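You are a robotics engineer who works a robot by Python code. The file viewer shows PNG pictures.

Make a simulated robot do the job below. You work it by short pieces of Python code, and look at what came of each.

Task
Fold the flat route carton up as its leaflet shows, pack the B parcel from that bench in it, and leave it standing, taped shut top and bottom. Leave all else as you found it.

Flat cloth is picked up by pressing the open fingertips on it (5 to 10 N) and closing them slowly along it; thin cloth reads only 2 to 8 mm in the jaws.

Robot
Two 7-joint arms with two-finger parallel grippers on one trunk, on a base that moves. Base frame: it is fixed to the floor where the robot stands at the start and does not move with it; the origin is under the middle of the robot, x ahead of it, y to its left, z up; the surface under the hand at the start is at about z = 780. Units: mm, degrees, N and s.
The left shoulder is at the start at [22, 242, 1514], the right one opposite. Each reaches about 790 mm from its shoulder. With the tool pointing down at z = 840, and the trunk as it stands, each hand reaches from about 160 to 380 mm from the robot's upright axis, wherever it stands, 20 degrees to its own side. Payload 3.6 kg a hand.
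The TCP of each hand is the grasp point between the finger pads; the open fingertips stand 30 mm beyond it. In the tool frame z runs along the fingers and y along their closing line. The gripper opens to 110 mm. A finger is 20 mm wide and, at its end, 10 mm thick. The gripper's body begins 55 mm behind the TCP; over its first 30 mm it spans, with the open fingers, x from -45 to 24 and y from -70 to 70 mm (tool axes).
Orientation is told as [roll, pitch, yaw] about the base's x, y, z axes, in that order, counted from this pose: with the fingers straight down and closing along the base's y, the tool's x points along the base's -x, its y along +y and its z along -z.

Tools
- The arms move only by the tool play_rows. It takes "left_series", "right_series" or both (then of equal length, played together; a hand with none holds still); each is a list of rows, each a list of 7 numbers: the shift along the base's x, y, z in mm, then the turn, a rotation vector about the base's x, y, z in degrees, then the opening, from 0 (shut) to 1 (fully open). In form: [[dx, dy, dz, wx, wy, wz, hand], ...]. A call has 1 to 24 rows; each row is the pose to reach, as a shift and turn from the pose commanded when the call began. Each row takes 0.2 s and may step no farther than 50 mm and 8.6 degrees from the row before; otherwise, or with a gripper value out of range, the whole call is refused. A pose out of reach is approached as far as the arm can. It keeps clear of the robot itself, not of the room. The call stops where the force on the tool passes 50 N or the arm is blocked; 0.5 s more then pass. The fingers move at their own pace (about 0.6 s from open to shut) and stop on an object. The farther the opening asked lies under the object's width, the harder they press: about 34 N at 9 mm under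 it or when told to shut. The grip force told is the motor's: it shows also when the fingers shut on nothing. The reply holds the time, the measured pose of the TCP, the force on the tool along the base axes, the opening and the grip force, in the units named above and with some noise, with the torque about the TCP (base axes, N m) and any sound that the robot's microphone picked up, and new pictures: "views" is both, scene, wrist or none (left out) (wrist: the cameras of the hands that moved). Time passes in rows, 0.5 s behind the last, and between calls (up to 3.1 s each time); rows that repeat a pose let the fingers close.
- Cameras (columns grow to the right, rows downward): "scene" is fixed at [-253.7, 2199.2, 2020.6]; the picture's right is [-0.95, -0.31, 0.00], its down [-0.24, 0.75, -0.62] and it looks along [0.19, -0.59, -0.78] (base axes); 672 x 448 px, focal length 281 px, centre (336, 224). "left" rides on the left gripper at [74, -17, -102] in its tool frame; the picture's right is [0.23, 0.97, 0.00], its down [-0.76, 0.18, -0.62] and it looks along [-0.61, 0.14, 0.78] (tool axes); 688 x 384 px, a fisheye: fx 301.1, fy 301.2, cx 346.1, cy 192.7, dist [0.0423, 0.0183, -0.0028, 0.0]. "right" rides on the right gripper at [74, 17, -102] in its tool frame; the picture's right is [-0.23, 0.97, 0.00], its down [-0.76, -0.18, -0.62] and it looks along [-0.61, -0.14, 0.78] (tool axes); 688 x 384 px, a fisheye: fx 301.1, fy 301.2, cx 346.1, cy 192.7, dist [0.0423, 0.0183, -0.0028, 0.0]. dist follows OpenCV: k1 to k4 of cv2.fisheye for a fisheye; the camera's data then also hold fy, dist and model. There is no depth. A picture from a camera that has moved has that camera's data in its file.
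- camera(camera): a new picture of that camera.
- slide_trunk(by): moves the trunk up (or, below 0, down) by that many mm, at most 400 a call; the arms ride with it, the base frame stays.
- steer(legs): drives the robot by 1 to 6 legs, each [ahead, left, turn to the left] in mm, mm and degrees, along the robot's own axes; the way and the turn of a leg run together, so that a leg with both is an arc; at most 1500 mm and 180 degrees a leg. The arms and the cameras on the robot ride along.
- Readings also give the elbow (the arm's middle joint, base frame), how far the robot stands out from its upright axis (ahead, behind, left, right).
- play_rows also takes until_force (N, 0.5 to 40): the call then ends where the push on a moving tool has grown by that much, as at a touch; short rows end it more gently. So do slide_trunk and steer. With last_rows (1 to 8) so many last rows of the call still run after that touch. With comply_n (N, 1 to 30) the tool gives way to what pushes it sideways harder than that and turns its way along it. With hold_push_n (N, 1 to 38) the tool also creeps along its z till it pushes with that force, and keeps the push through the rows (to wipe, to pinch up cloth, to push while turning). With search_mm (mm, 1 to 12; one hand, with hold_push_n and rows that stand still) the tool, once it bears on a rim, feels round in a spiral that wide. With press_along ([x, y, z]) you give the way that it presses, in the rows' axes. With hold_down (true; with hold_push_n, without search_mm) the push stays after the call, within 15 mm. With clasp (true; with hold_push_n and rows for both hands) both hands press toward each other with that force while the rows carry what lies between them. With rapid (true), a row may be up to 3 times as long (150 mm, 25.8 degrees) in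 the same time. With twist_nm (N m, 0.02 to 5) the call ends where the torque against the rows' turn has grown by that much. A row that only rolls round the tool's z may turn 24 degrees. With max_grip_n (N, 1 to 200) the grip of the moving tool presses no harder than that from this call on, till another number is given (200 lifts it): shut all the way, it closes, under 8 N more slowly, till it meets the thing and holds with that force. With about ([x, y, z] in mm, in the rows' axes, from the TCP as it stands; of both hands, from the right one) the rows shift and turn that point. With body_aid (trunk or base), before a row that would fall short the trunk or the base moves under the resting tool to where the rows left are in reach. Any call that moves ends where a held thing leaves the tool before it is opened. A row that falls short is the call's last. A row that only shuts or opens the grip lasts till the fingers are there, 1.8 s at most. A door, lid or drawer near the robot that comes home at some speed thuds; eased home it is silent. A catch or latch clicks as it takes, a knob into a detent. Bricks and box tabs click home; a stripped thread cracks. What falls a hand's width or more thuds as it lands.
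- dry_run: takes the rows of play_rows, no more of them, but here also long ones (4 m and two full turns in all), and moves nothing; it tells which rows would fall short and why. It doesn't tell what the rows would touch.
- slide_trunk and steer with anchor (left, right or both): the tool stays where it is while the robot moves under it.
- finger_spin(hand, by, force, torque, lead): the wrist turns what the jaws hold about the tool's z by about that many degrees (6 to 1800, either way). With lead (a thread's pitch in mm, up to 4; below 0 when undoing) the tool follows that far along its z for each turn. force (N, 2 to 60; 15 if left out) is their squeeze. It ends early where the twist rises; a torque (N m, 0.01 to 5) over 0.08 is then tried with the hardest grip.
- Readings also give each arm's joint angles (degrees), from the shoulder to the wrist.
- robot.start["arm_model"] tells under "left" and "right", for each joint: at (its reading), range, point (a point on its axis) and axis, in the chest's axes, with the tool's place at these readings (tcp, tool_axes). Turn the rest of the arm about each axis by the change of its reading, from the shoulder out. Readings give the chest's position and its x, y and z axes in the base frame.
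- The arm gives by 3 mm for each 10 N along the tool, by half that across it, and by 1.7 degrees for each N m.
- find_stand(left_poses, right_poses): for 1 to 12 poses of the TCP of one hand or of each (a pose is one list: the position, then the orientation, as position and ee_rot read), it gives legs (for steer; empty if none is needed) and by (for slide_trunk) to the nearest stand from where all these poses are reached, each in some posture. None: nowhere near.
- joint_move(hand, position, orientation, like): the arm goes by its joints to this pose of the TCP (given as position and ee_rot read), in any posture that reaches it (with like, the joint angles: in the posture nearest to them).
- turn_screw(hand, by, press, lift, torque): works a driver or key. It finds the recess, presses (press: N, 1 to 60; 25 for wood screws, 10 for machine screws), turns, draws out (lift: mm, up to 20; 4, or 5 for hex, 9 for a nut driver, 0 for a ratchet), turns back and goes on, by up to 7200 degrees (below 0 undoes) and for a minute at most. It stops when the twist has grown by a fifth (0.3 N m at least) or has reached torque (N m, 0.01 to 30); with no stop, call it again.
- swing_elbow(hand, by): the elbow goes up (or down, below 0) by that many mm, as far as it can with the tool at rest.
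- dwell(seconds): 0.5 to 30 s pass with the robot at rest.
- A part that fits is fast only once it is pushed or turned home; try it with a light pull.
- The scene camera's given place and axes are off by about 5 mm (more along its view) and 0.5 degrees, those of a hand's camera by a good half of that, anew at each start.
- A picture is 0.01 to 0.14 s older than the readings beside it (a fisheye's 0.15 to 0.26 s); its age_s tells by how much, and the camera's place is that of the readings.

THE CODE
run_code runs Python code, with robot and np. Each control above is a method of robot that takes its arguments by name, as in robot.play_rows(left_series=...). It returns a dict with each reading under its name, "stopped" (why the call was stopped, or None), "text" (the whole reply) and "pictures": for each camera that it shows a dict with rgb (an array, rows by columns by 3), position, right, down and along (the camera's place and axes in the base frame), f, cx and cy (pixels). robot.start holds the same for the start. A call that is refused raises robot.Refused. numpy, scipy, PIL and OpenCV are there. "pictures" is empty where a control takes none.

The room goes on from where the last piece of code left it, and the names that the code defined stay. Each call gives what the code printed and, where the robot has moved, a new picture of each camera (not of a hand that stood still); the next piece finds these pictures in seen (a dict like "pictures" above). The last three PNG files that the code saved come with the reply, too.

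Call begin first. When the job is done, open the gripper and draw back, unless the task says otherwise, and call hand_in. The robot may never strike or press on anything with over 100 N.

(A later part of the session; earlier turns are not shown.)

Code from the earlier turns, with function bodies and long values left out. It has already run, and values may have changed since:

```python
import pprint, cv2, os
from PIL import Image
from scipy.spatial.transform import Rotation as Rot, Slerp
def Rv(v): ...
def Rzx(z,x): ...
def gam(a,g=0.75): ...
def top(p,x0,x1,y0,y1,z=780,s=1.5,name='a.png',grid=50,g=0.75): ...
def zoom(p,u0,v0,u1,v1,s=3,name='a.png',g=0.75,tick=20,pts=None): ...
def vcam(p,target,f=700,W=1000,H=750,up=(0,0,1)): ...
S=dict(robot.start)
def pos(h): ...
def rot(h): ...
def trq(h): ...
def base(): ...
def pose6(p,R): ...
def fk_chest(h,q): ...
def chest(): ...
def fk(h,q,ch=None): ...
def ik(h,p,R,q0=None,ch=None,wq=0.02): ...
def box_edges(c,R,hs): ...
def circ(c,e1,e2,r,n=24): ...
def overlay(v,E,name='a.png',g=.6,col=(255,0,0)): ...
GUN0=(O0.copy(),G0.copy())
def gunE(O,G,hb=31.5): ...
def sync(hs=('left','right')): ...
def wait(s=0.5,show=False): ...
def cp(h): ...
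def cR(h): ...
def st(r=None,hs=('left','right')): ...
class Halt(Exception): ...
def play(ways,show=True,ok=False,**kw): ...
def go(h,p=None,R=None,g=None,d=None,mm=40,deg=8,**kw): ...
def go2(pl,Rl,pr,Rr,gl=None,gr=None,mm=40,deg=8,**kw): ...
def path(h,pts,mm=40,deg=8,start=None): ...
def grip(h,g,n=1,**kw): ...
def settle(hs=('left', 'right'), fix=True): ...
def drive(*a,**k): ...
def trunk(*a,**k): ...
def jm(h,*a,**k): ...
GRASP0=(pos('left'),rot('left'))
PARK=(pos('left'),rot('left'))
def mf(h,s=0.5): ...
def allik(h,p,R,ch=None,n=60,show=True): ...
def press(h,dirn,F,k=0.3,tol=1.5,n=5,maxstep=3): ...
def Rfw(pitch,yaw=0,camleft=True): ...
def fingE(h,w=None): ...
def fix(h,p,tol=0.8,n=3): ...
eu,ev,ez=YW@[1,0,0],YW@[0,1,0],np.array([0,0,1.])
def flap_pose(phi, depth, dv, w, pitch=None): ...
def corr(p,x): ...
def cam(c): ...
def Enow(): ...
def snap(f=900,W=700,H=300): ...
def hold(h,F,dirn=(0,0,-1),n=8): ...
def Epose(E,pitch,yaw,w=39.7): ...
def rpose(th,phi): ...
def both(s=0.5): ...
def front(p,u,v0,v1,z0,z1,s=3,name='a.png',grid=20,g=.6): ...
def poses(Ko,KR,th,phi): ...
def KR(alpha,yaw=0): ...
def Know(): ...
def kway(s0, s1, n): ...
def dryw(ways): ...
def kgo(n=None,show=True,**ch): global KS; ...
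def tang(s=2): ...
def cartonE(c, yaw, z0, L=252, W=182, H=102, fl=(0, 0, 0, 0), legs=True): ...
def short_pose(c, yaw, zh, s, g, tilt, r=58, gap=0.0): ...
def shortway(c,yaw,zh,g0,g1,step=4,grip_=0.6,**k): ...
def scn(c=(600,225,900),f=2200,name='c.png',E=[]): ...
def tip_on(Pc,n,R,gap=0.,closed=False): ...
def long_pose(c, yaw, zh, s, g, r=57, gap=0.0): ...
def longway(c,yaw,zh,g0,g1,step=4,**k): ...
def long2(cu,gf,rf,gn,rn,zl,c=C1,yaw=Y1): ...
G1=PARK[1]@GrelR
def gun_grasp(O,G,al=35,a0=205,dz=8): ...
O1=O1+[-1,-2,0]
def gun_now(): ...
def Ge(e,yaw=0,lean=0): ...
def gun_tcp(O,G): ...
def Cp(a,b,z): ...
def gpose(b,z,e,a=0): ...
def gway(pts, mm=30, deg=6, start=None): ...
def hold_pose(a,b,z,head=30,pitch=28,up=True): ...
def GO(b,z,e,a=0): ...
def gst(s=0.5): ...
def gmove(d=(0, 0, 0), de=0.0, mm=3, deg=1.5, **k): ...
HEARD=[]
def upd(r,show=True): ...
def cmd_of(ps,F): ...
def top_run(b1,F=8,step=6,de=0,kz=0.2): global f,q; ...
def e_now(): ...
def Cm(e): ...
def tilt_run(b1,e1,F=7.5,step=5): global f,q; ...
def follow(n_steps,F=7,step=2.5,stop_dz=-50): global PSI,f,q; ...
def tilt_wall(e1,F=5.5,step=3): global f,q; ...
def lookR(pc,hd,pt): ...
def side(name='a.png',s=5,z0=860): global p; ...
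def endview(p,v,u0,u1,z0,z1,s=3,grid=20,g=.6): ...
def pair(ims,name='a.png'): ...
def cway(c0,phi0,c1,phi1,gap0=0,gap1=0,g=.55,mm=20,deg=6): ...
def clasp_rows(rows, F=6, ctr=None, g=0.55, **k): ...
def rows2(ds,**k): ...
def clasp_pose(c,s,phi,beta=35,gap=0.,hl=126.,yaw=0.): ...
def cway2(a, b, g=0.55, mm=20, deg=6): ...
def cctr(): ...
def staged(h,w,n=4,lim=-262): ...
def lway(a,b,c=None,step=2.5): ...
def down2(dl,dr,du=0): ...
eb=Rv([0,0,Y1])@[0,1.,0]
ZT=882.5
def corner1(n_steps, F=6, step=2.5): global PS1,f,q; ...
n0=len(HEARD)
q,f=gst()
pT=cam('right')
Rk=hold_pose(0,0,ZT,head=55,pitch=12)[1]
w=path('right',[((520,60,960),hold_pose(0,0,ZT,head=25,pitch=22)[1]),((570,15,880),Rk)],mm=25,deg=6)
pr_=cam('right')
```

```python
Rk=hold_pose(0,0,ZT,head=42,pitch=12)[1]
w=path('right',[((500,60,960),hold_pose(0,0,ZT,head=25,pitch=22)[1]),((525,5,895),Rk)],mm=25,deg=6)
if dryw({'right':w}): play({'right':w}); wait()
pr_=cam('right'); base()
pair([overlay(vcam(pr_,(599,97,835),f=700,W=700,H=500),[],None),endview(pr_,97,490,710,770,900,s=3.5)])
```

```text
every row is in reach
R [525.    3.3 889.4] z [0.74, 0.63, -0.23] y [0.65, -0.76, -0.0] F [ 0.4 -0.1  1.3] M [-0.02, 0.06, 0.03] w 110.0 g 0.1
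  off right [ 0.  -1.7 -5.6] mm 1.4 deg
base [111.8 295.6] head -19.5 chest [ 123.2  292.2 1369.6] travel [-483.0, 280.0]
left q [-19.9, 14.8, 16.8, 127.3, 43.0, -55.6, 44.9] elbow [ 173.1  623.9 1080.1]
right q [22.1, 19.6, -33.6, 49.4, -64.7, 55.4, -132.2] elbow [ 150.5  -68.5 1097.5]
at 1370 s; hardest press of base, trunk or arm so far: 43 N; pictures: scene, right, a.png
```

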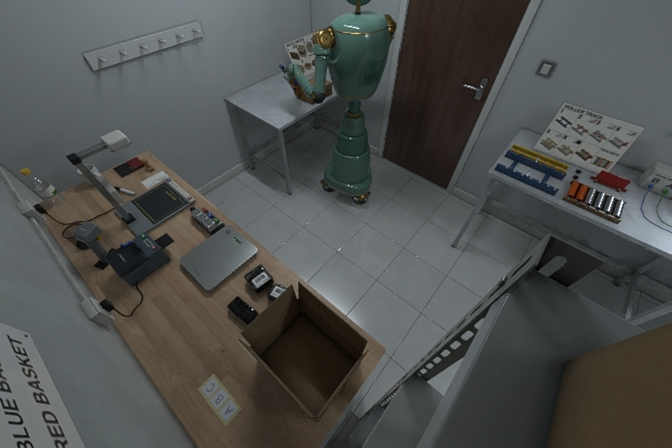

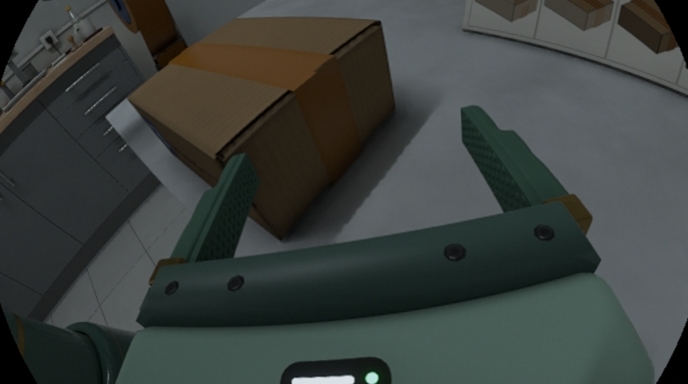

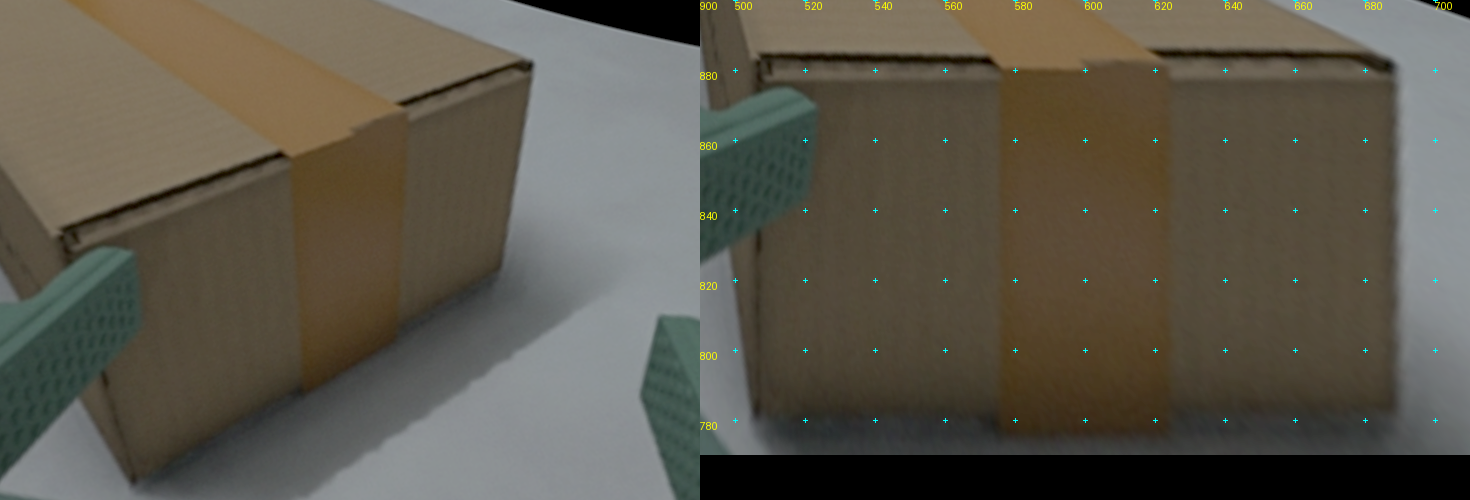

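```python
w=path('right',[((520,10,980),hold_pose(0,0,ZT,head=25,pitch=22)[1]),((540,40,1090),hold_pose(0,0,ZT,head=0,pitch=25)[1])],mm=25,deg=6)
if dryw({'right':w}): play({'right':w})
W=gway([((590,450,950),Ge(45,0)),((620,450,950),Ge(10,0)),((640,450,950),Ge(0,0)),((640,450,940),G1)])
if dryw(W): play(W)
base()
drive(200,400,-5,anchor='left'); trunk(-40); base(); st()
dryw(gway([(O1+[0,0,40],G1),(O1,G1)]))
```

```text
every row is in reach
R [ 538.1   36.6 1084.2] z [0.9, -0.02, -0.44] y [-0.02, -1.0, 0.0] F [ 0.8 -0.4 -0.5] M [0.0, 0.02, 0.03] w 110.0 g 0.1
  off right [-1.9 -3.4 -5.8] mm 1.2 deg
every row is in reach
L [675.2 651.2 941.9] z [-0.02, -0.57, -0.82] y [-1.0, 0.02, 0.0] F [-0.  -0.2 -4.4] M [0.36, 0.09, 0.01] w 22.0 g 33.8
  off left [ 1.8 -1.8 -3.4] mm 1.1 deg
base [111.8 295.6] head -19.5 chest [ 125.1  293.4 1370.4] travel [-483.0, 280.0]
left q [31.5, 53.4, -30.1, 40.1, 128.5, -93.6, 99.6] elbow [ 415.8  701.3 1208.7]
right q [48.5, 40.7, -79.4, 116.1, 10.9, -67.5, -86.4] elbow [ 176.3 -174.7 1199.9]
L [675.2 655.5 942.9] z [-0.01, -0.57, -0.82] y [-1.0, 0.02, 0.0] F [ 0.6  0.  -4.2] M [0.35, 0.08, 0.02] w 22.0 g 33.9
R [ 678.7  259.9 1082.8] z [0.87, 0.21, -0.44] y [0.23, -0.97, 0.0] F [-0.2  0.7 -0.7] M [0.01, 0.0, 0.0] w 110.0 g 0.1
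base [200.2 403.9] head -5.0 chest [ 214.4  403.4 1371.3] travel [-484.0, 279.0]
left q [31.4, 44.6, -41.0, 73.1, 112.5, -82.5, 121.9] elbow [ 407.2  831.8 1177. ]
right q [48.4, 40.7, -79.5, 116.2, 10.8, -67.6, -86.3] elbow [ 383.2  -37.7 1199.3]
L [675.8 655.3 902.2] z [-0.01, -0.57, -0.82] y [-1.0, 0.02, 0.0] F [-0.8 -1.1 -4.3] M [0.34, 0.11, -0.03] w 22.0 g 33.8
R [ 679.1  260.1 1042.4] z [0.87, 0.21, -0.44] y [0.23, -0.97, 0.0] F [0.1 0.  0. ] M [-0.02, -0.02, -0.02] w 110.0 g 0.0
base [200.2 403.8] head -5.0 chest [ 220.   402.1 1331. ] travel [-444.0, 319.0]
left q [34.4, 47.6, -47.4, 74.5, 115.0, -77.7, 120.4] elbow [ 415.   844.9 1148.7]
right q [43.6, 40.2, -73.4, 117.3, 10.6, -67.6, -91.2] elbow [ 375.1  -34.7 1143.4]
base [200.2 403.8] head -5.0 chest [ 220.2  402.1 1331. ] travel [-444.0, 319.0]
left q [34.4, 47.6, -47.4, 74.8, 115.0, -77.7, 120.6] elbow [ 415.   844.9 1148.7]
right q [43.6, 40.0, -73.4, 117.2, 10.6, -67.7, -91.1] elbow [ 373.8  -35.3 1141.7]
L [675.2 654.7 903.3] z [-0.01, -0.57, -0.82] y [-1.0, 0.02, 0.0] F [ 0.4 -0.3 -4.3] M [0.35, 0.1, 0.0] w 22.0 g 34.2
R [ 677.6  260.7 1043. ] z [0.87, 0.21, -0.44] y [0.23, -0.97, 0.0] F [-0.4 -0.3  0.4] M [0.0, -0.03, 0.04] w 110.0 g 0.1
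every row is in reach
at 1386 s; hardest press of base, trunk or arm so far: 43 N; pictures: scene, right, left
```

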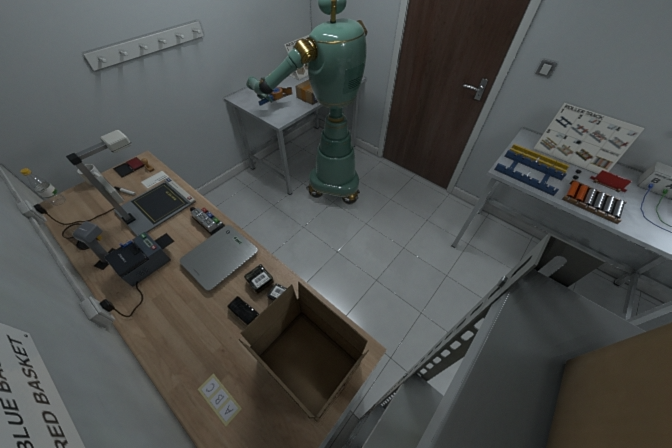

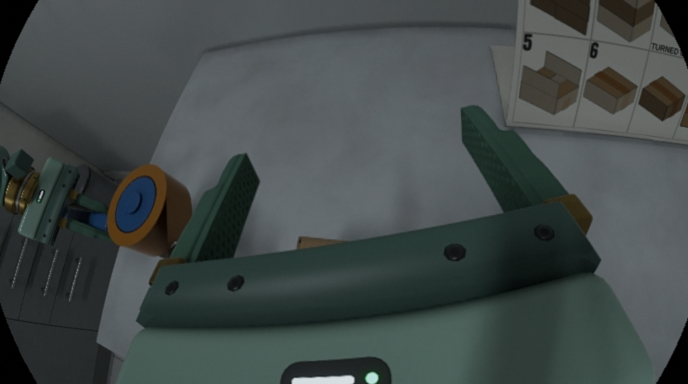

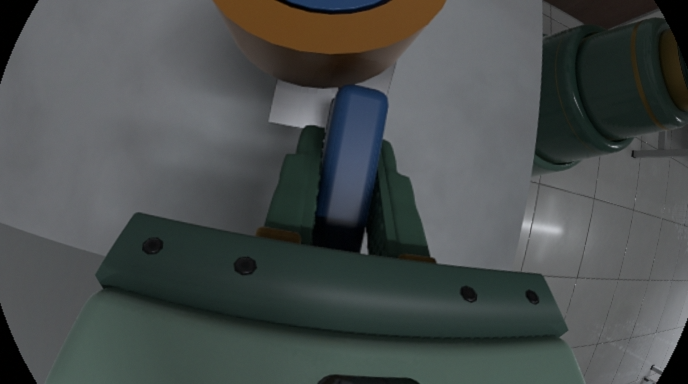

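```python
tp_,tR=gun_tcp(O1+[0,0,10],G1)
go('left',tp_,tR,mm=20); settle('left')
go('left',d=(0,0,-14),mm=1.5,until_force=4.5); print(mf('left'),pos('left'),gun_now()[0])
GRASP3=(pos('left').copy(),rot('left').copy()); O3,G3=gun_now()
sync(('left',)); grip('left',0.3); grip('left',0.5,n=2); wait()
go('left',d=-cR('left')[:,2]*70,mm=15,show=False); go('left',d=(0,0,80),show=False)
go('right',d=(-30,-130,50),mm=25,show=False)
Rl=Rzx((0,-0.8,-0.6),(0,0,1))
w=path('left',[((600,520,930),Rl,0.9)],mm=25)
if dryw({'left':w}): play({'left':w}); wait()
pl_=cam('left'); base()
pair([overlay(vcam(pl_,(599,347,850),f=700,W=700,H=500),[],None),endview(pl_,347,490,710,770,900,s=3.5)])
```

```text
L [691.7 633.4 822. ] z [-0.01, -0.57, -0.82] y [-1.0, 0.01, 0.0] F [-0.5 -0.6 -4.6] M [0.34, 0.07, -0.02] w 22.0 g 33.9
err {'left': array([-2.1,  0.3, -1.3])}
L [695.9 634.3 811.6] z [0.0, -0.58, -0.82] y [-1.0, -0.0, 0.0] F [-0.3  0.6 -0.3] M [0.3, 0.03, 0.02] w 22.0 g 34.2
STOPPED: stopped in row 10 (left hand): the force on the tool changed by as much as was asked; the commanded pose now lies on the row's line, as far along as the tool got
  off left [2.3 1.  2.3] mm 0.4 deg
[ 0.3  0.3 -0.7] [695.8 634.2 811.6] [663.7 431.  806.6]
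L [696.9 634.1 814.5] z [-0.0, -0.58, -0.82] y [-1.0, 0.0, 0.0] F [ 0.5  1.  -0.4] M [0.01, -0.01, -0.02] w 33.1 g 0.1
  off left [ 1.2 -0.2  2.9] mm 0.1 deg
L [697.2 634.1 814. ] z [-0.0, -0.58, -0.82] y [-1.0, 0.0, 0.0] F [ 0.7 -0.7  0.3] M [-0.01, 0.03, -0.01] w 54.8 g 0.1
every row is in reach
L [598.6 519.5 931.5] z [-0.01, -0.8, -0.6] y [-1.0, 0.01, 0.0] F [ 0.4  0.5 -0.6] M [-0.02, 0.0, 0.01] w 99.5 g 0.1
base [200.2 403.8] head -5.0 chest [ 219.9  401.9 1331. ] travel [-445.0, 318.0]
left q [22.1, 44.9, -45.5, 95.8, 112.8, -60.9, 124.3] elbow [ 371.8  835.8 1115.5]
right q [45.6, 67.9, -69.7, 128.7, 15.1, -50.3, -94.2] elbow [ 298.7 -125.6 1233.3]
at 1400 s; hardest press of base, trunk or arm so far: 43 N; pictures: scene, right, left, a.png
```

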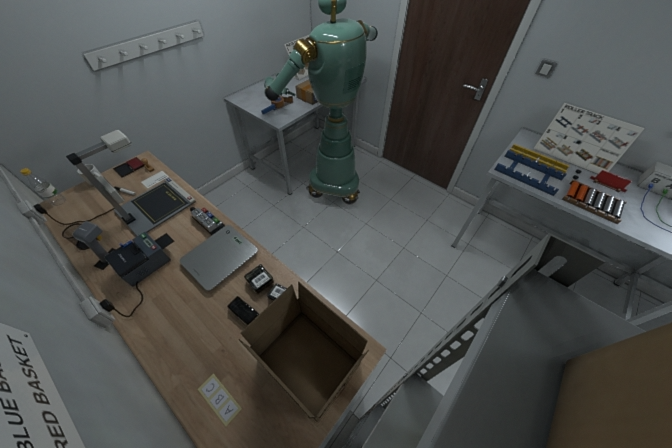

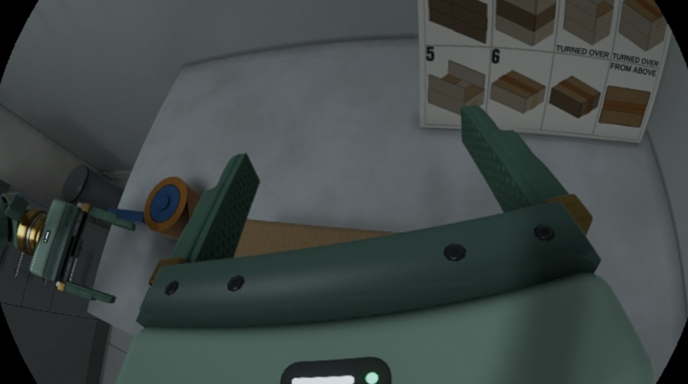

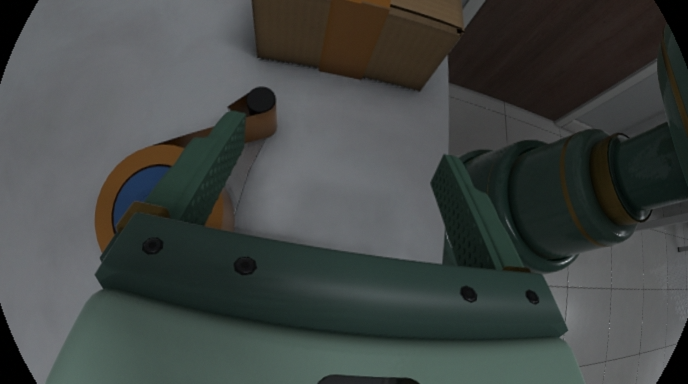

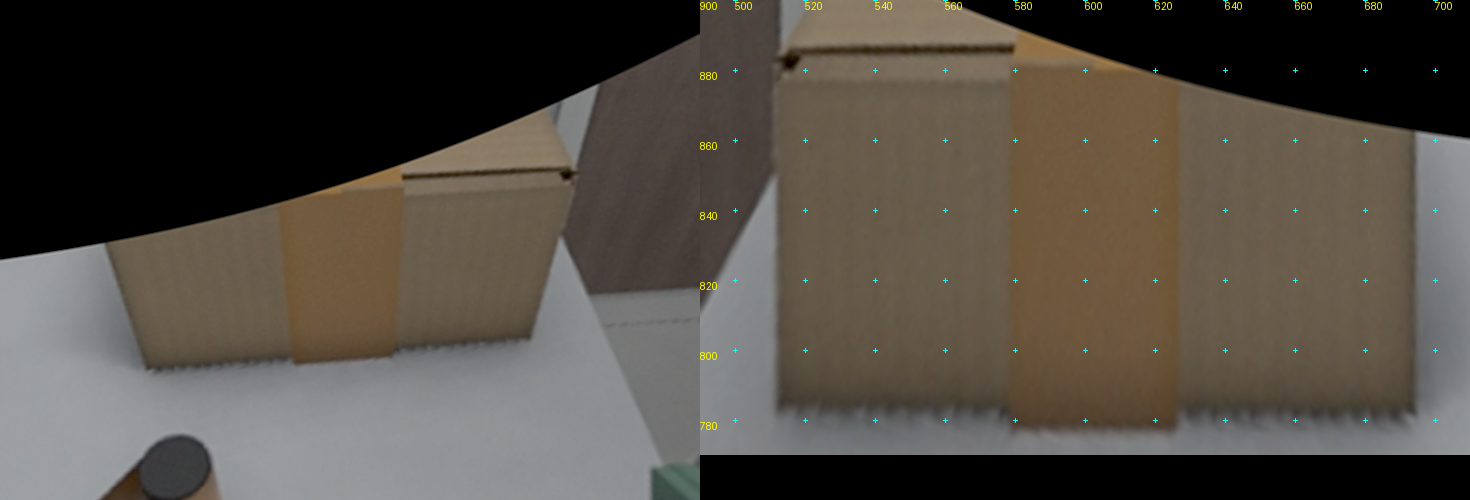

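```python
Rl=Rzx((0,-0.58,-0.815),(0,-0.815,0.58))
pW=tip_on(np.array([601,347,852.]),np.array([0,1.,0]),Rl,gap=14); print(pW)
w=path('left',[(pW+[0,20,45],Rl,0.75),(pW,Rl),(pW+[0,-150,0],Rl)],mm=20)
if dryw({'left':w}):
    play({'left':path('left',[(pW+[0,20,45],Rl,0.75),(pW,Rl)],mm=15)}); settle('left')
    r=go('left',d=(0,-75,0),mm=4,until_force=8); print(mf('left'))
    if not r['stopped']: r=go('left',d=(0,-75,0),mm=4,until_force=8); print(mf('left'))
    go('left',d=(0,15,0),mm=5,show=False); go('left',d=(0,30,80),mm=20); wait()
pl_=cam('left'); pr_=cam('right'); base()
C4=np.array([601,86.]); E=cartonE(C4,0,783,W=184,H=100,fl=(90,90,None,None),legs=False)+gunE(*GUN0)
scn(c=(620,250,820),f=2800); print(GUN0,GRASP0,PARK)
overlay(pl_,E,'a.png')
```

```text
[601.  385.5 869.1]
every row is in reach
L [599.9 385.6 869.7] z [-0.0, -0.58, -0.81] y [-1.0, 0.0, -0.0] F [-0.2 -0.4 -0.2] M [-0.04, 0.01, 0.01] w 82.3 g 0.0
err {'left': array([-0.9, -0.3,  1.1])}
L [601.  311.2 869.3] z [-0.0, -0.58, -0.82] y [-1.0, -0.0, 0.0] F [-0.6  1.7 -0.9] M [0.02, -0.04, -0.02] w 82.3 g 0.0
[-0.   1.4  0.1]
L [602.8 235.6 869.5] z [-0.0, -0.58, -0.82] y [-1.0, -0.0, 0.0] F [0.5 1.4 0.4] M [-0.01, -0.02, 0.02] w 82.3 g 0.0
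[0.3 0.6 0.1]
L [603.1 277.2 948.7] z [-0.01, -0.58, -0.82] y [-1.0, 0.0, 0.01] F [-0.1  0.3  0.1] M [0.03, 0.01, 0.01] w 82.3 g 0.0
  off left [ 2.1 -3.4 -0.4] mm 0.4 deg
base [200.2 403.8] head -5.0 chest [ 219.9  401.7 1331.4] travel [-445.0, 318.0]
left q [38.3, 6.5, -58.3, 84.6, 73.2, -79.8, 172.7] elbow [ 456.4  635.5 1084.4]
right q [45.6, 67.9, -69.7, 128.7, 15.1, -50.3, -94.2] elbow [ 298.7 -125.6 1233.3]
(array([564.5, 340.5, 808. ]), array([[ 1. ,  0.2,  0. ],
       [ 0.2, -1. ,  0. ],
       [ 0. ,  0. , -1. ]])) (array([755.2, 339.1, 824.2]), array([[-1. , -0.2, -0. ],
       [-0.2,  1. , -0. ],
       [ 0. , -0. , -1. ]])) (array([694.4, 620.1, 824.3]), array([[-0., -1., -0.],
       [-1.,  0., -0.],
       [ 0.,  0., -1.]]))
at 1417 s; hardest press of base, trunk or arm so far: 43 N; pictures: scene, left, c.png, a.png
```

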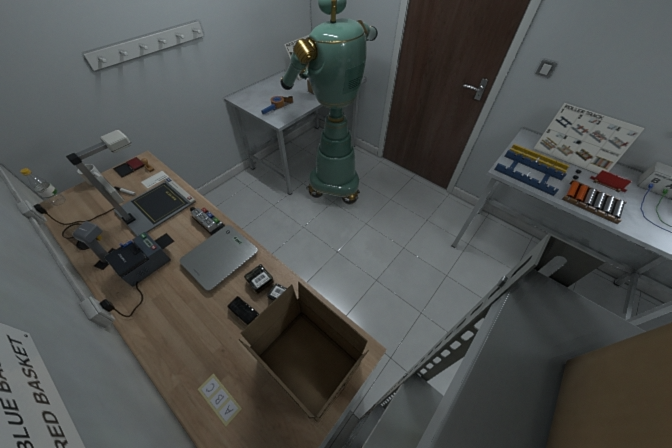

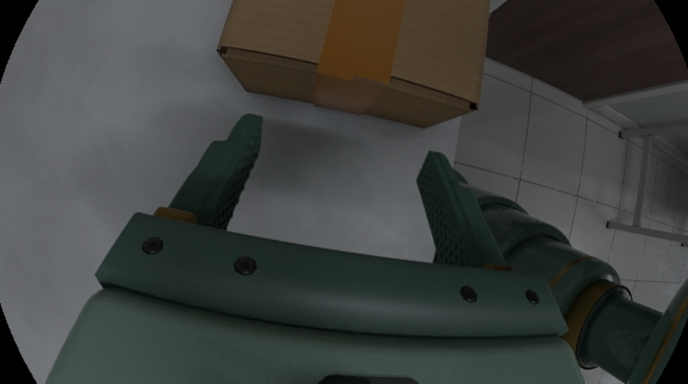

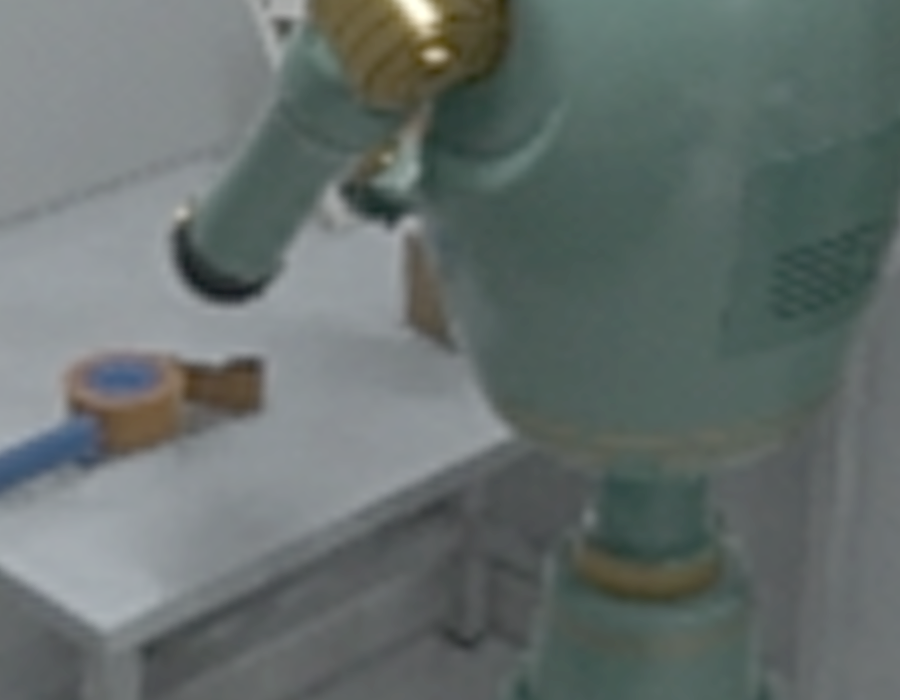

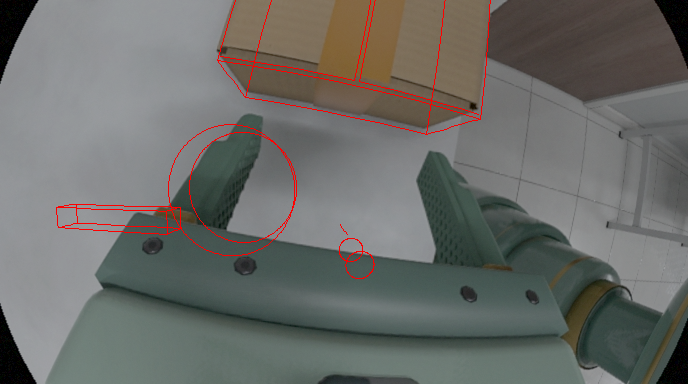

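```python
O0_,G0_=GUN0
relp=G0_.T@(GRASP0[0]-O0_); relR=G0_.T@GRASP0[1]
O3[2]=808.; yw=np.degrees(np.arctan2(G3[1,0],G3[0,0])); G3=Rv([0,0,yw-90])@G1
pT3,RT3=O3+G3@relp,G3@relR; print(pT3,yw)
w=path('left',[((660,480,980),Rv([0,0,-20])@RT3,0.5)],mm=25,deg=6)
if dryw({'left':w}): play({'left':w})
drive(262,335,-20); base()
w=path('left',[(pT3+[0,0,110],RT3,0.5)],mm=30,deg=6)
if dryw({'left':w}): play({'left':w}); settle('left')
dryw({'left':path('left',[(pT3,RT3),(pT3+[0,0,50],RT3),(GRASP0[0]+[0,0,50],GRASP0[1]),GRASP0],mm=30)})
p=cam('left'); overlay(p,gunE(O3,G3),'a.png'); base()
```

```text
[696.9 618.9 823.4] 90.01267277041686
every row is in reach
L [660.  476.3 980.4] z [-0.0, -0.0, -1.0] y [-0.94, 0.34, -0.0] F [-0.6 -0.4 -0.8] M [-0.02, -0.03, 0.0] w 55.4 g 0.0
  off left [ 0.  -3.7  0.4] mm 0.1 deg
L [726.8 287.7 980.3] z [-0.0, -0.0, -1.0] y [-0.82, 0.57, 0.0] F [-0.8 -0.5 -0.4] M [0.05, 0.02, 0.02] w 55.4 g 0.1
R [ 625.   -45.4 1094. ] z [0.9, -0.02, -0.44] y [-0.03, -1.0, 0.0] F [-0.4  0.1 -1. ] M [-0.01, 0.02, 0.01] w 110.0 g 0.0
base [263.4 334.2] head -19.8 chest [ 280.7  328.1 1331.4] travel [-445.0, 318.0]
left q [31.7, 2.4, -26.6, 91.3, 83.6, -156.4, 172.2] elbow [ 544.4  491.9 1069.4]
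right q [45.6, 67.9, -69.7, 128.7, 15.1, -50.3, -94.2] elbow [ 220.4 -202.9 1233.6]
base [263.2 334.4] head -19.7 chest [ 281.2  327.9 1331.2] travel [-445.0, 318.0]
left q [31.7, 2.4, -26.6, 91.3, 83.6, -156.4, 172.2] elbow [ 544.4  491.9 1069.4]
right q [45.6, 67.9, -69.7, 128.7, 15.1, -50.3, -94.2] elbow [ 220.4 -202.9 1233.6]
left hand would fall short: row 2, 3, 4, 5, 6 (row 2: joint 6, 7 at its end (1 is at the shoulder); short by 19.0 mm and 2.0 degrees; another posture of the arm reaches the last pose; with body_aid the robot looks for a place from which the rows are in reach)
every row is in reach
base [263.2 334.4] head -19.7 chest [ 281.2  327.9 1331.2] travel [-445.0, 318.0]
left q [31.7, 2.4, -26.6, 91.3, 83.6, -156.4, 172.2] elbow [ 544.4  491.9 1069.4]
right q [45.6, 67.9, -69.7, 128.7, 15.1, -50.3, -94.2] elbow [ 220.4 -202.9 1233.6]
at 1421 s; hardest press of base, trunk or arm so far: 43 N; pictures: scene, right, left, a.png
```

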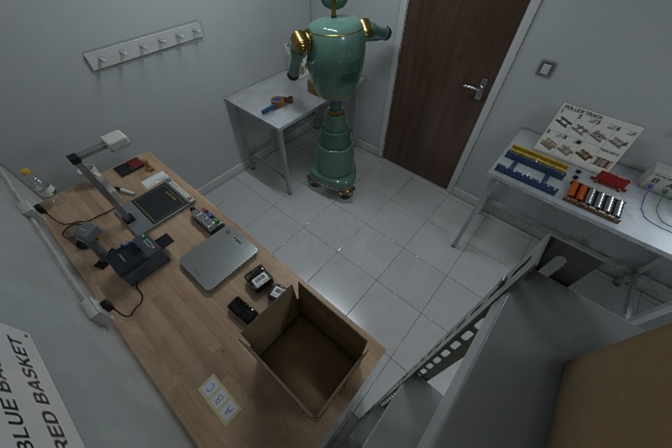

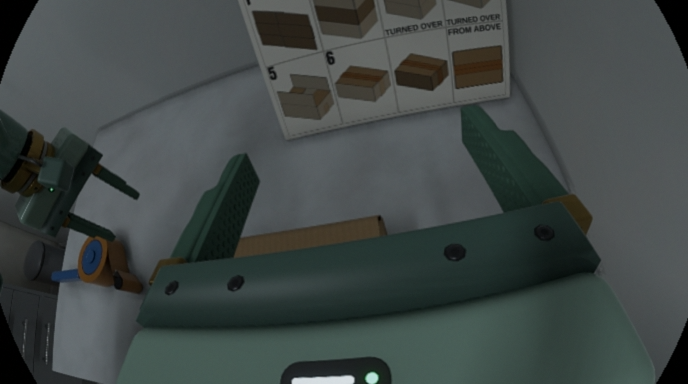

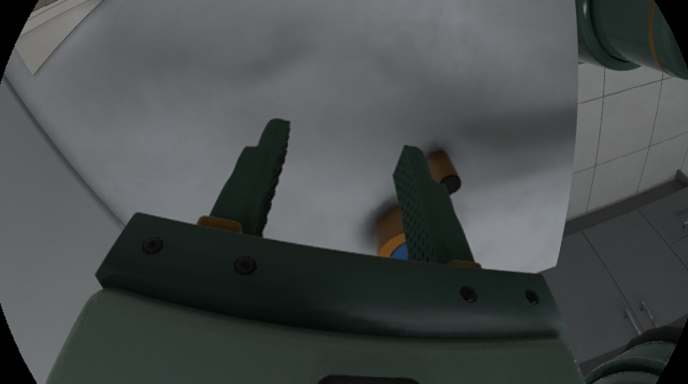

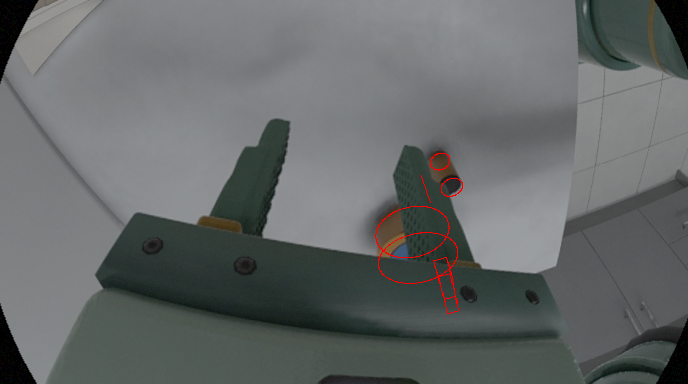

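```python
go('left',d=(0,0,-35),show=False)
qq,e=ik('left',cp('left'),cR('left')@Rv([0,0,20])); sg=1 if qq[6]<S['left_joint angles'][6]-5 else -1; print(sg)
w=[(cp('left'),cR('left')@Rv([0,0,sg*a]),0.5) for a in np.linspace(0,180,13)[1:]]
if dryw({'left':w}): play({'left':w})
FL=Rv([0,0,180]); RT3f=RT3@FL; R0f=GRASP0[1]@FL
w=path('left',[(pT3+[0,0,95],RT3f,0.5)],mm=30,deg=6)
if dryw({'left':w}): play({'left':w}); settle('left')
dryw({'left':path('left',[(pT3,RT3f),(pT3+[0,0,50],RT3f),(GRASP0[0]+[0,0,50],R0f),(GRASP0[0],R0f)],mm=30)})
p=cam('left'); overlay(p,gunE(O3,G3),'a.png'); base()
```

```text
1
every row is in reach
L [725.8 287.8 944.8] z [-0.01, 0.0, -1.0] y [0.82, -0.57, -0.01] F [-0.4 -0.4  0.5] M [-0.01, -0.0, -0.02] w 55.4 g 0.1
every row is in reach
L [697.5 619.6 921.7] z [0.0, -0.01, -1.0] y [1.0, -0.01, 0.0] F [-0.1 -0.2  0.1] M [-0.04, 0.02, 0.02] w 55.4 g 0.2
  off left [0.6 0.7 3.3] mm 0.4 deg
err {'left': array([0.5, 0.7, 3.3])}
every row is in reach
base [263.2 334.4] head -19.7 chest [ 281.3  328.3 1331.1] travel [-445.0, 318.0]
left q [-4.3, 61.4, -15.0, 110.2, 84.7, -97.0, -15.5] elbow [ 481.4  799.3 1172.7]
right q [45.7, 68.0, -69.7, 128.8, 15.2, -50.4, -94.3] elbow [ 219.  -201.8 1228.9]
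at 1429 s; hardest press of base, trunk or arm so far: 43 N; pictures: scene, left, a.png
```

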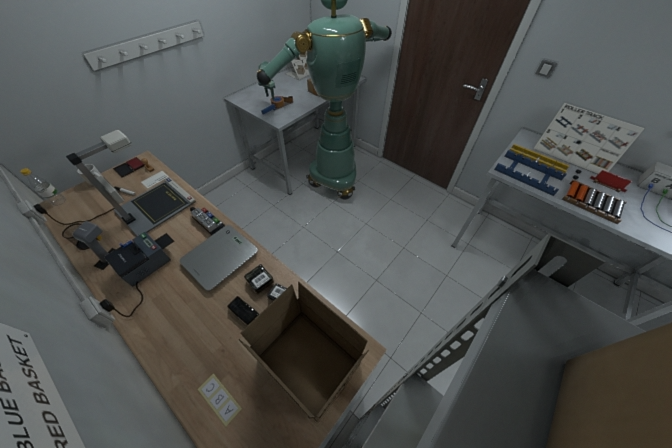

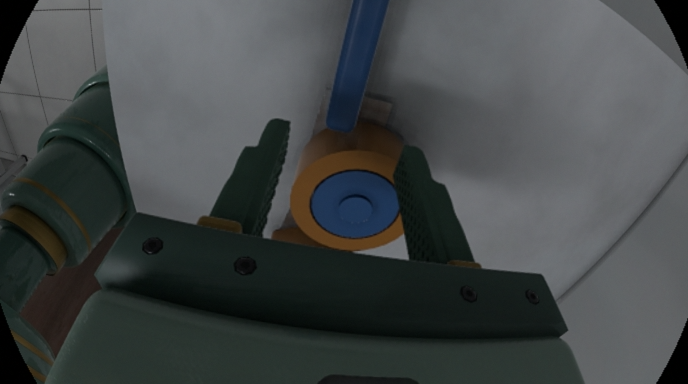

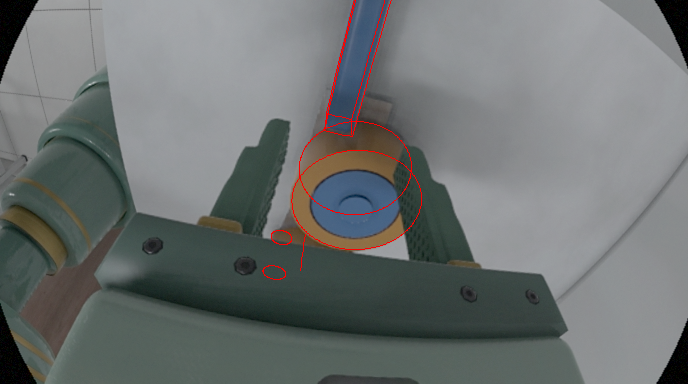

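```python
pT3[2]=GRASP0[0][2]
r=go('left',pT3+[0,0,6],RT3f,mm=6,until_force=5); fix('left',pT3,n=2)
grip('left',0.0,n=4); wait(); print(pos('left'),mf('left'))
Rn=rot('left'); GP=Rn.T@(O3-pos('left')); GRm=Rn.T@G3; print(GP)
go('left',d=(0,0,45),mm=8); print(mf('left'),trq('left'))
pA_=cam('left')
W=gway([(O0_+[0,0,45],G0_)],mm=20,deg=5)
if dryw(W): play(W); settle('left')
p=cam('left'); O,G=gun_now(); print(O,G.T); overlay(p,gunE(O,G)+cartonE((601,82),0,783,W=184,H=100,fl=(90,90,None,None),legs=False),'a.png'); base()
```

```text
L [696.5 616.4 827.3] z [-0.01, -0.0, -1.0] y [1.0, -0.0, -0.01] F [-0.3  0.1 -0.3] M [0.02, 0.03, 0.01] w 55.4 g 0.2
  off left [-0.4 -2.5 -2.9] mm 0.4 deg
left at [696.8 619.1 825.6]
L [697.3 619.  825.6] z [-0.0, -0.0, -1.0] y [1.0, -0.0, -0.0] F [-1.  -0.6  0.8] M [-0.06, -0.08, -0.1] w 21.9 g 34.3
[697.3 619.  825.6] [-0.   0.1  0.6]
[-187.8  -33.6   18.4]
L [698.7 618.4 868.6] z [-0.01, 0.01, -1.0] y [1.0, 0.0, -0.01] F [ 0.3  0.3 -4. ] M [0.32, 0.1, -0.02] w 21.9 g 33.5
  off left [ 0.3 -0.8 -3.5] mm 0.9 deg
[ 0.2  0.  -4.2] [ 0.3  0.1 -0. ]
every row is in reach
L [755.6 339.3 868.5] z [0.0, 0.0, -1.0] y [0.17, -0.99, -0.0] F [ 0.2  0.7 -4. ] M [0.11, -0.26, 0.02] w 21.9 g 33.5
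err {'left': array([ 0. ,  1.6, -2.5])}
[566.7 339.8 853. ] [[ 1.   0.2 -0. ]
 [ 0.2 -1.   0. ]
 [-0.  -0.  -1. ]]
base [263.2 334.4] head -19.7 chest [ 281.5  329.3 1330.5] travel [-445.0, 318.0]
left q [36.5, 19.5, -47.3, 76.3, 71.5, -108.3, -79.6] elbow [ 582.   564.7 1090.2]
right q [45.7, 67.9, -69.7, 128.8, 15.2, -50.4, -94.2] elbow [ 222.1 -204.4 1231.5]
at 1445 s; hardest press of base, trunk or arm so far: 43 N; pictures: scene, left, a.png
```

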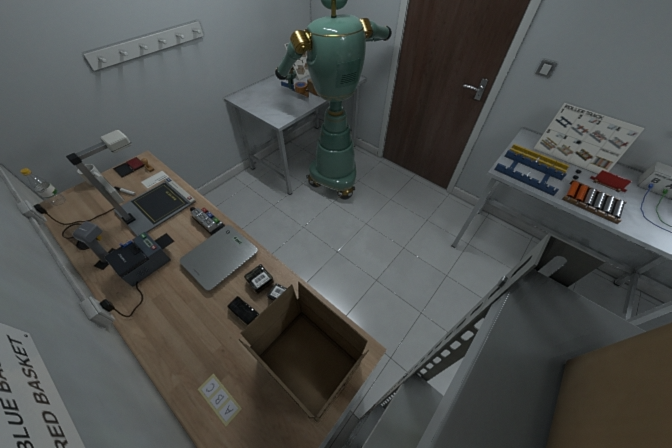

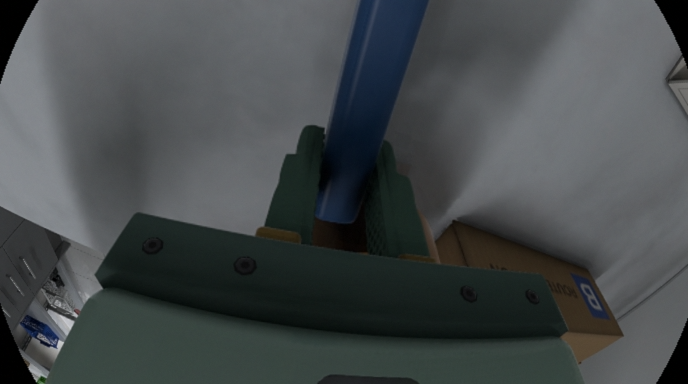

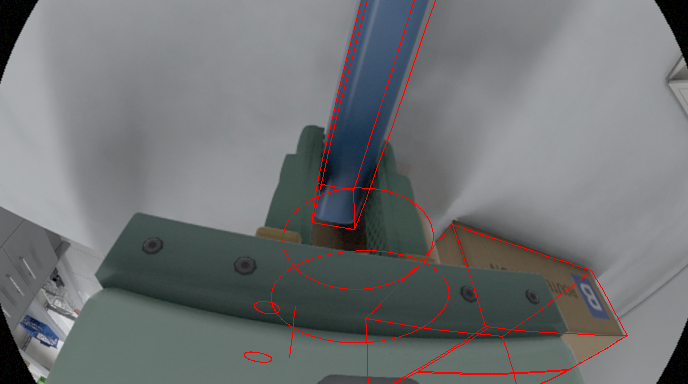

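```python
O,G=gun_now()
go('left',d=np.r_[(O0_-O)[:2],-33],mm=6,show=False); print(mf('left'),gun_now()[0])
r=go('left',d=(0,0,-16),mm=1.5,until_force=4.5); f_=mf('left'); print(f_,pos('left'),gun_now()[0])
if f_[2]<-2: go('left',d=(0,0,-1.5),show=False); print(mf('left'),gun_now()[0])
OF,GF=gun_now()
sync(('left',)); grip('left',0.3); grip('left',0.55,n=2); wait()
go('left',d=(0,0,60),mm=10,show=False); go('left',d=(0,0,70),g=1.0,mm=20); wait()
p=cam('left'); overlay(p,gunE(O0_,G0_),'a.png'); print(OF,O0_,np.degrees(Rot.from_matrix(GF@G0_.T).magnitude()))
```

```text
[ 0.3  0.3 -4.4] [560.4 339.4 820.6]
L [753.4 338.5 824.8] z [-0.01, -0.0, -1.0] y [0.16, -0.99, 0.0] F [-0.4  0.7 -3.8] M [0.13, -0.28, -0.02] w 21.9 g 33.8
STOPPED: stopped in row 11 (left hand): the force on the tool changed by as much as was asked; the commanded pose now lies on the row's line, as far along as the tool got
[ 0.3 -0.  -4. ] [753.6 338.4 824.9] [562.7 340.8 807.8]
[0.3 0.6 0.1] [561.6 340.2 807.8]
L [753.2 337.7 824. ] z [-0.01, 0.0, -1.0] y [0.16, -0.99, -0.0] F [-0.1 -1.1 -0.6] M [-0.01, -0.0, -0.02] w 32.8 g 0.2
L [753.7 337.4 824.1] z [-0.01, 0.0, -1.0] y [0.16, -0.99, -0.0] F [-0.1  1.1 -0.1] M [0.02, -0.01, 0.01] w 60.8 g 0.0
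L [750.6 337.4 953.1] z [-0.0, 0.0, -1.0] y [0.16, -0.99, -0.0] F [ 0.6  0.2 -0.4] M [0.0, 0.02, 0.0] w 109.7 g 0.1
[561.6 340.2 807.8] [564.5 340.5 808. ] 0.4522913411519324
at 1457 s; hardest press of base, trunk or arm so far: 43 N; pictures: scene, left, a.png
```

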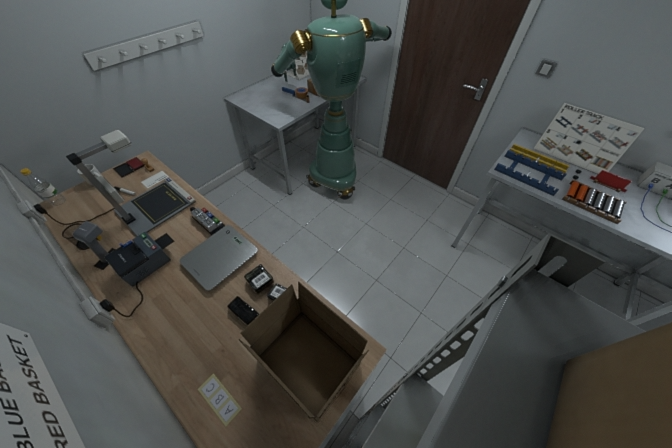

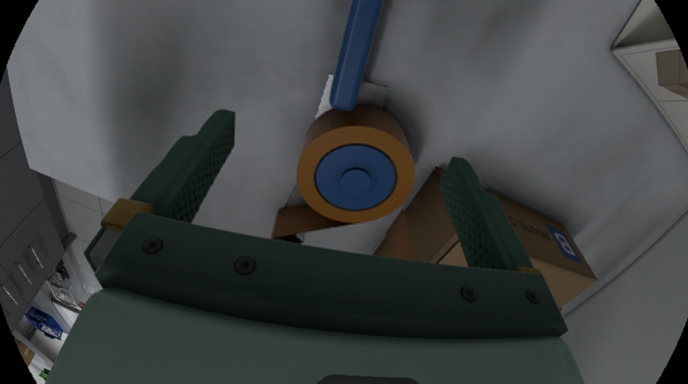

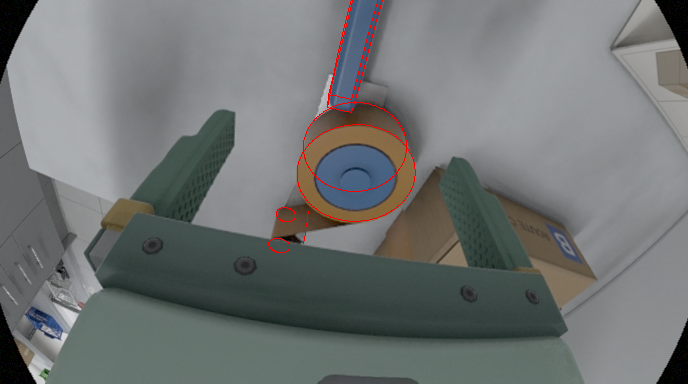

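```python
go('left',d=(-20,30,40),show=False)
trunk(110)
drive(40,350,-12); wait(3); base(); st()
pr_=cam('right'); ps_=cam('scene')
overlay(vcam(pr_,(700,150,850),f=800,W=1100,H=750),[],'a.png',g=.55)
p0=robot.start['pictures']['scene']['rgb']; p1=ps_['rgb']
a=Image.fromarray(gam(p0,.7)).crop((215,20,385,140)).resize((680,480),Image.BICUBIC); b=Image.fromarray(gam(p1,.7)).crop((215,20,385,140)).resize((680,480),Image.BICUBIC)
pair([a,b],'b.png')
d=np.abs(cv2.GaussianBlur(p0.astype(float),(5,5),0)-cv2.GaussianBlur(p1.astype(float),(5,5),0)).max(2)
Image.fromarray(np.clip(d*4,0,255).astype(np.uint8)).save('c.png'); print(HEARD[-6:], sorted(set(h[1] for h in HEARD)))
```

```text
L [ 732.   367.5 1103. ] z [-0.01, 0.0, -1.0] y [0.16, -0.99, -0.0] F [-0.4 -1.   0.1] M [-0.01, -0.0, 0.04] w 109.7 g 0.1
R [ 625.4  -46.1 1204.1] z [0.9, -0.02, -0.44] y [-0.02, -1.0, 0.0] F [-0.2  0.1 -0.4] M [0.02, -0.04, -0.01] w 110.0 g 0.2
base [263.2 334.4] head -19.7 chest [ 268.7  333.5 1440.1] travel [-554.0, 209.0]
left q [56.2, 38.2, -70.1, 99.0, 99.9, -111.5, -58.6] elbow [ 634.1  638.7 1300. ]
right q [41.5, 65.9, -65.8, 126.1, 17.5, -49.3, -98.3] elbow [ 213.9 -191.3 1330.5]
L [ 508.9  441.3 1102.8] z [-0.0, 0.0, -1.0] y [0.29, -0.96, -0.0] F [0.8 0.5 0.5] M [-0.04, 0.01, -0.01] w 109.7 g 0.0
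R [ 454.6   18.8 1203.6] z [0.89, 0.09, -0.44] y [0.1, -0.99, 0.0] F [-0.2 -0.1  0.3] M [-0.01, 0.04, -0.02] w 110.0 g 0.0
base [ 48.8 347.1] head -12.5 chest [  56.   348.9 1440.6] travel [-554.0, 209.0]
left q [56.2, 38.3, -70.0, 99.1, 99.9, -111.5, -58.6] elbow [ 376.7  698.5 1303.1]
right q [41.6, 65.9, -65.8, 126.2, 17.6, -49.3, -98.3] elbow [  62.5 -183.4 1333. ]
base [ 49.3 347.2] head -12.5 chest [  52.6  348.8 1440.1] travel [-554.0, 209.0]
left q [56.3, 38.3, -70.0, 99.1, 99.9, -111.6, -58.6] elbow [ 376.7  698.5 1303.1]
right q [41.6, 66.0, -65.8, 126.2, 17.7, -49.3, -98.3] elbow [  62.5 -183.4 1333. ]
L [ 508.4  441.7 1104. ] z [-0.0, 0.0, -1.0] y [0.29, -0.96, -0.0] F [ 0.8  1.1 -0.7] M [-0.04, 0.0, -0.04] w 109.7 g 0.1
R [ 454.7   18.3 1204. ] z [0.89, 0.09, -0.44] y [0.1, -0.99, 0.0] F [-0.  -0.2 -0.2] M [0.01, 0.03, 0.01] w 110.0 g 0.0
[(1316.0, 'rip'), (1321.4, 'rip'), (1337.4, 'rip'), (1343.7, 'rip'), (1347.9, 'rip'), (1353.1, 'rip, snap')] ['rip', 'rip, snap', 'snap', 'snap, rip']
at 1466 s; hardest press of base, trunk or arm so far: 43 N; pictures: scene, right, left, a.png, b.png, c.png
```

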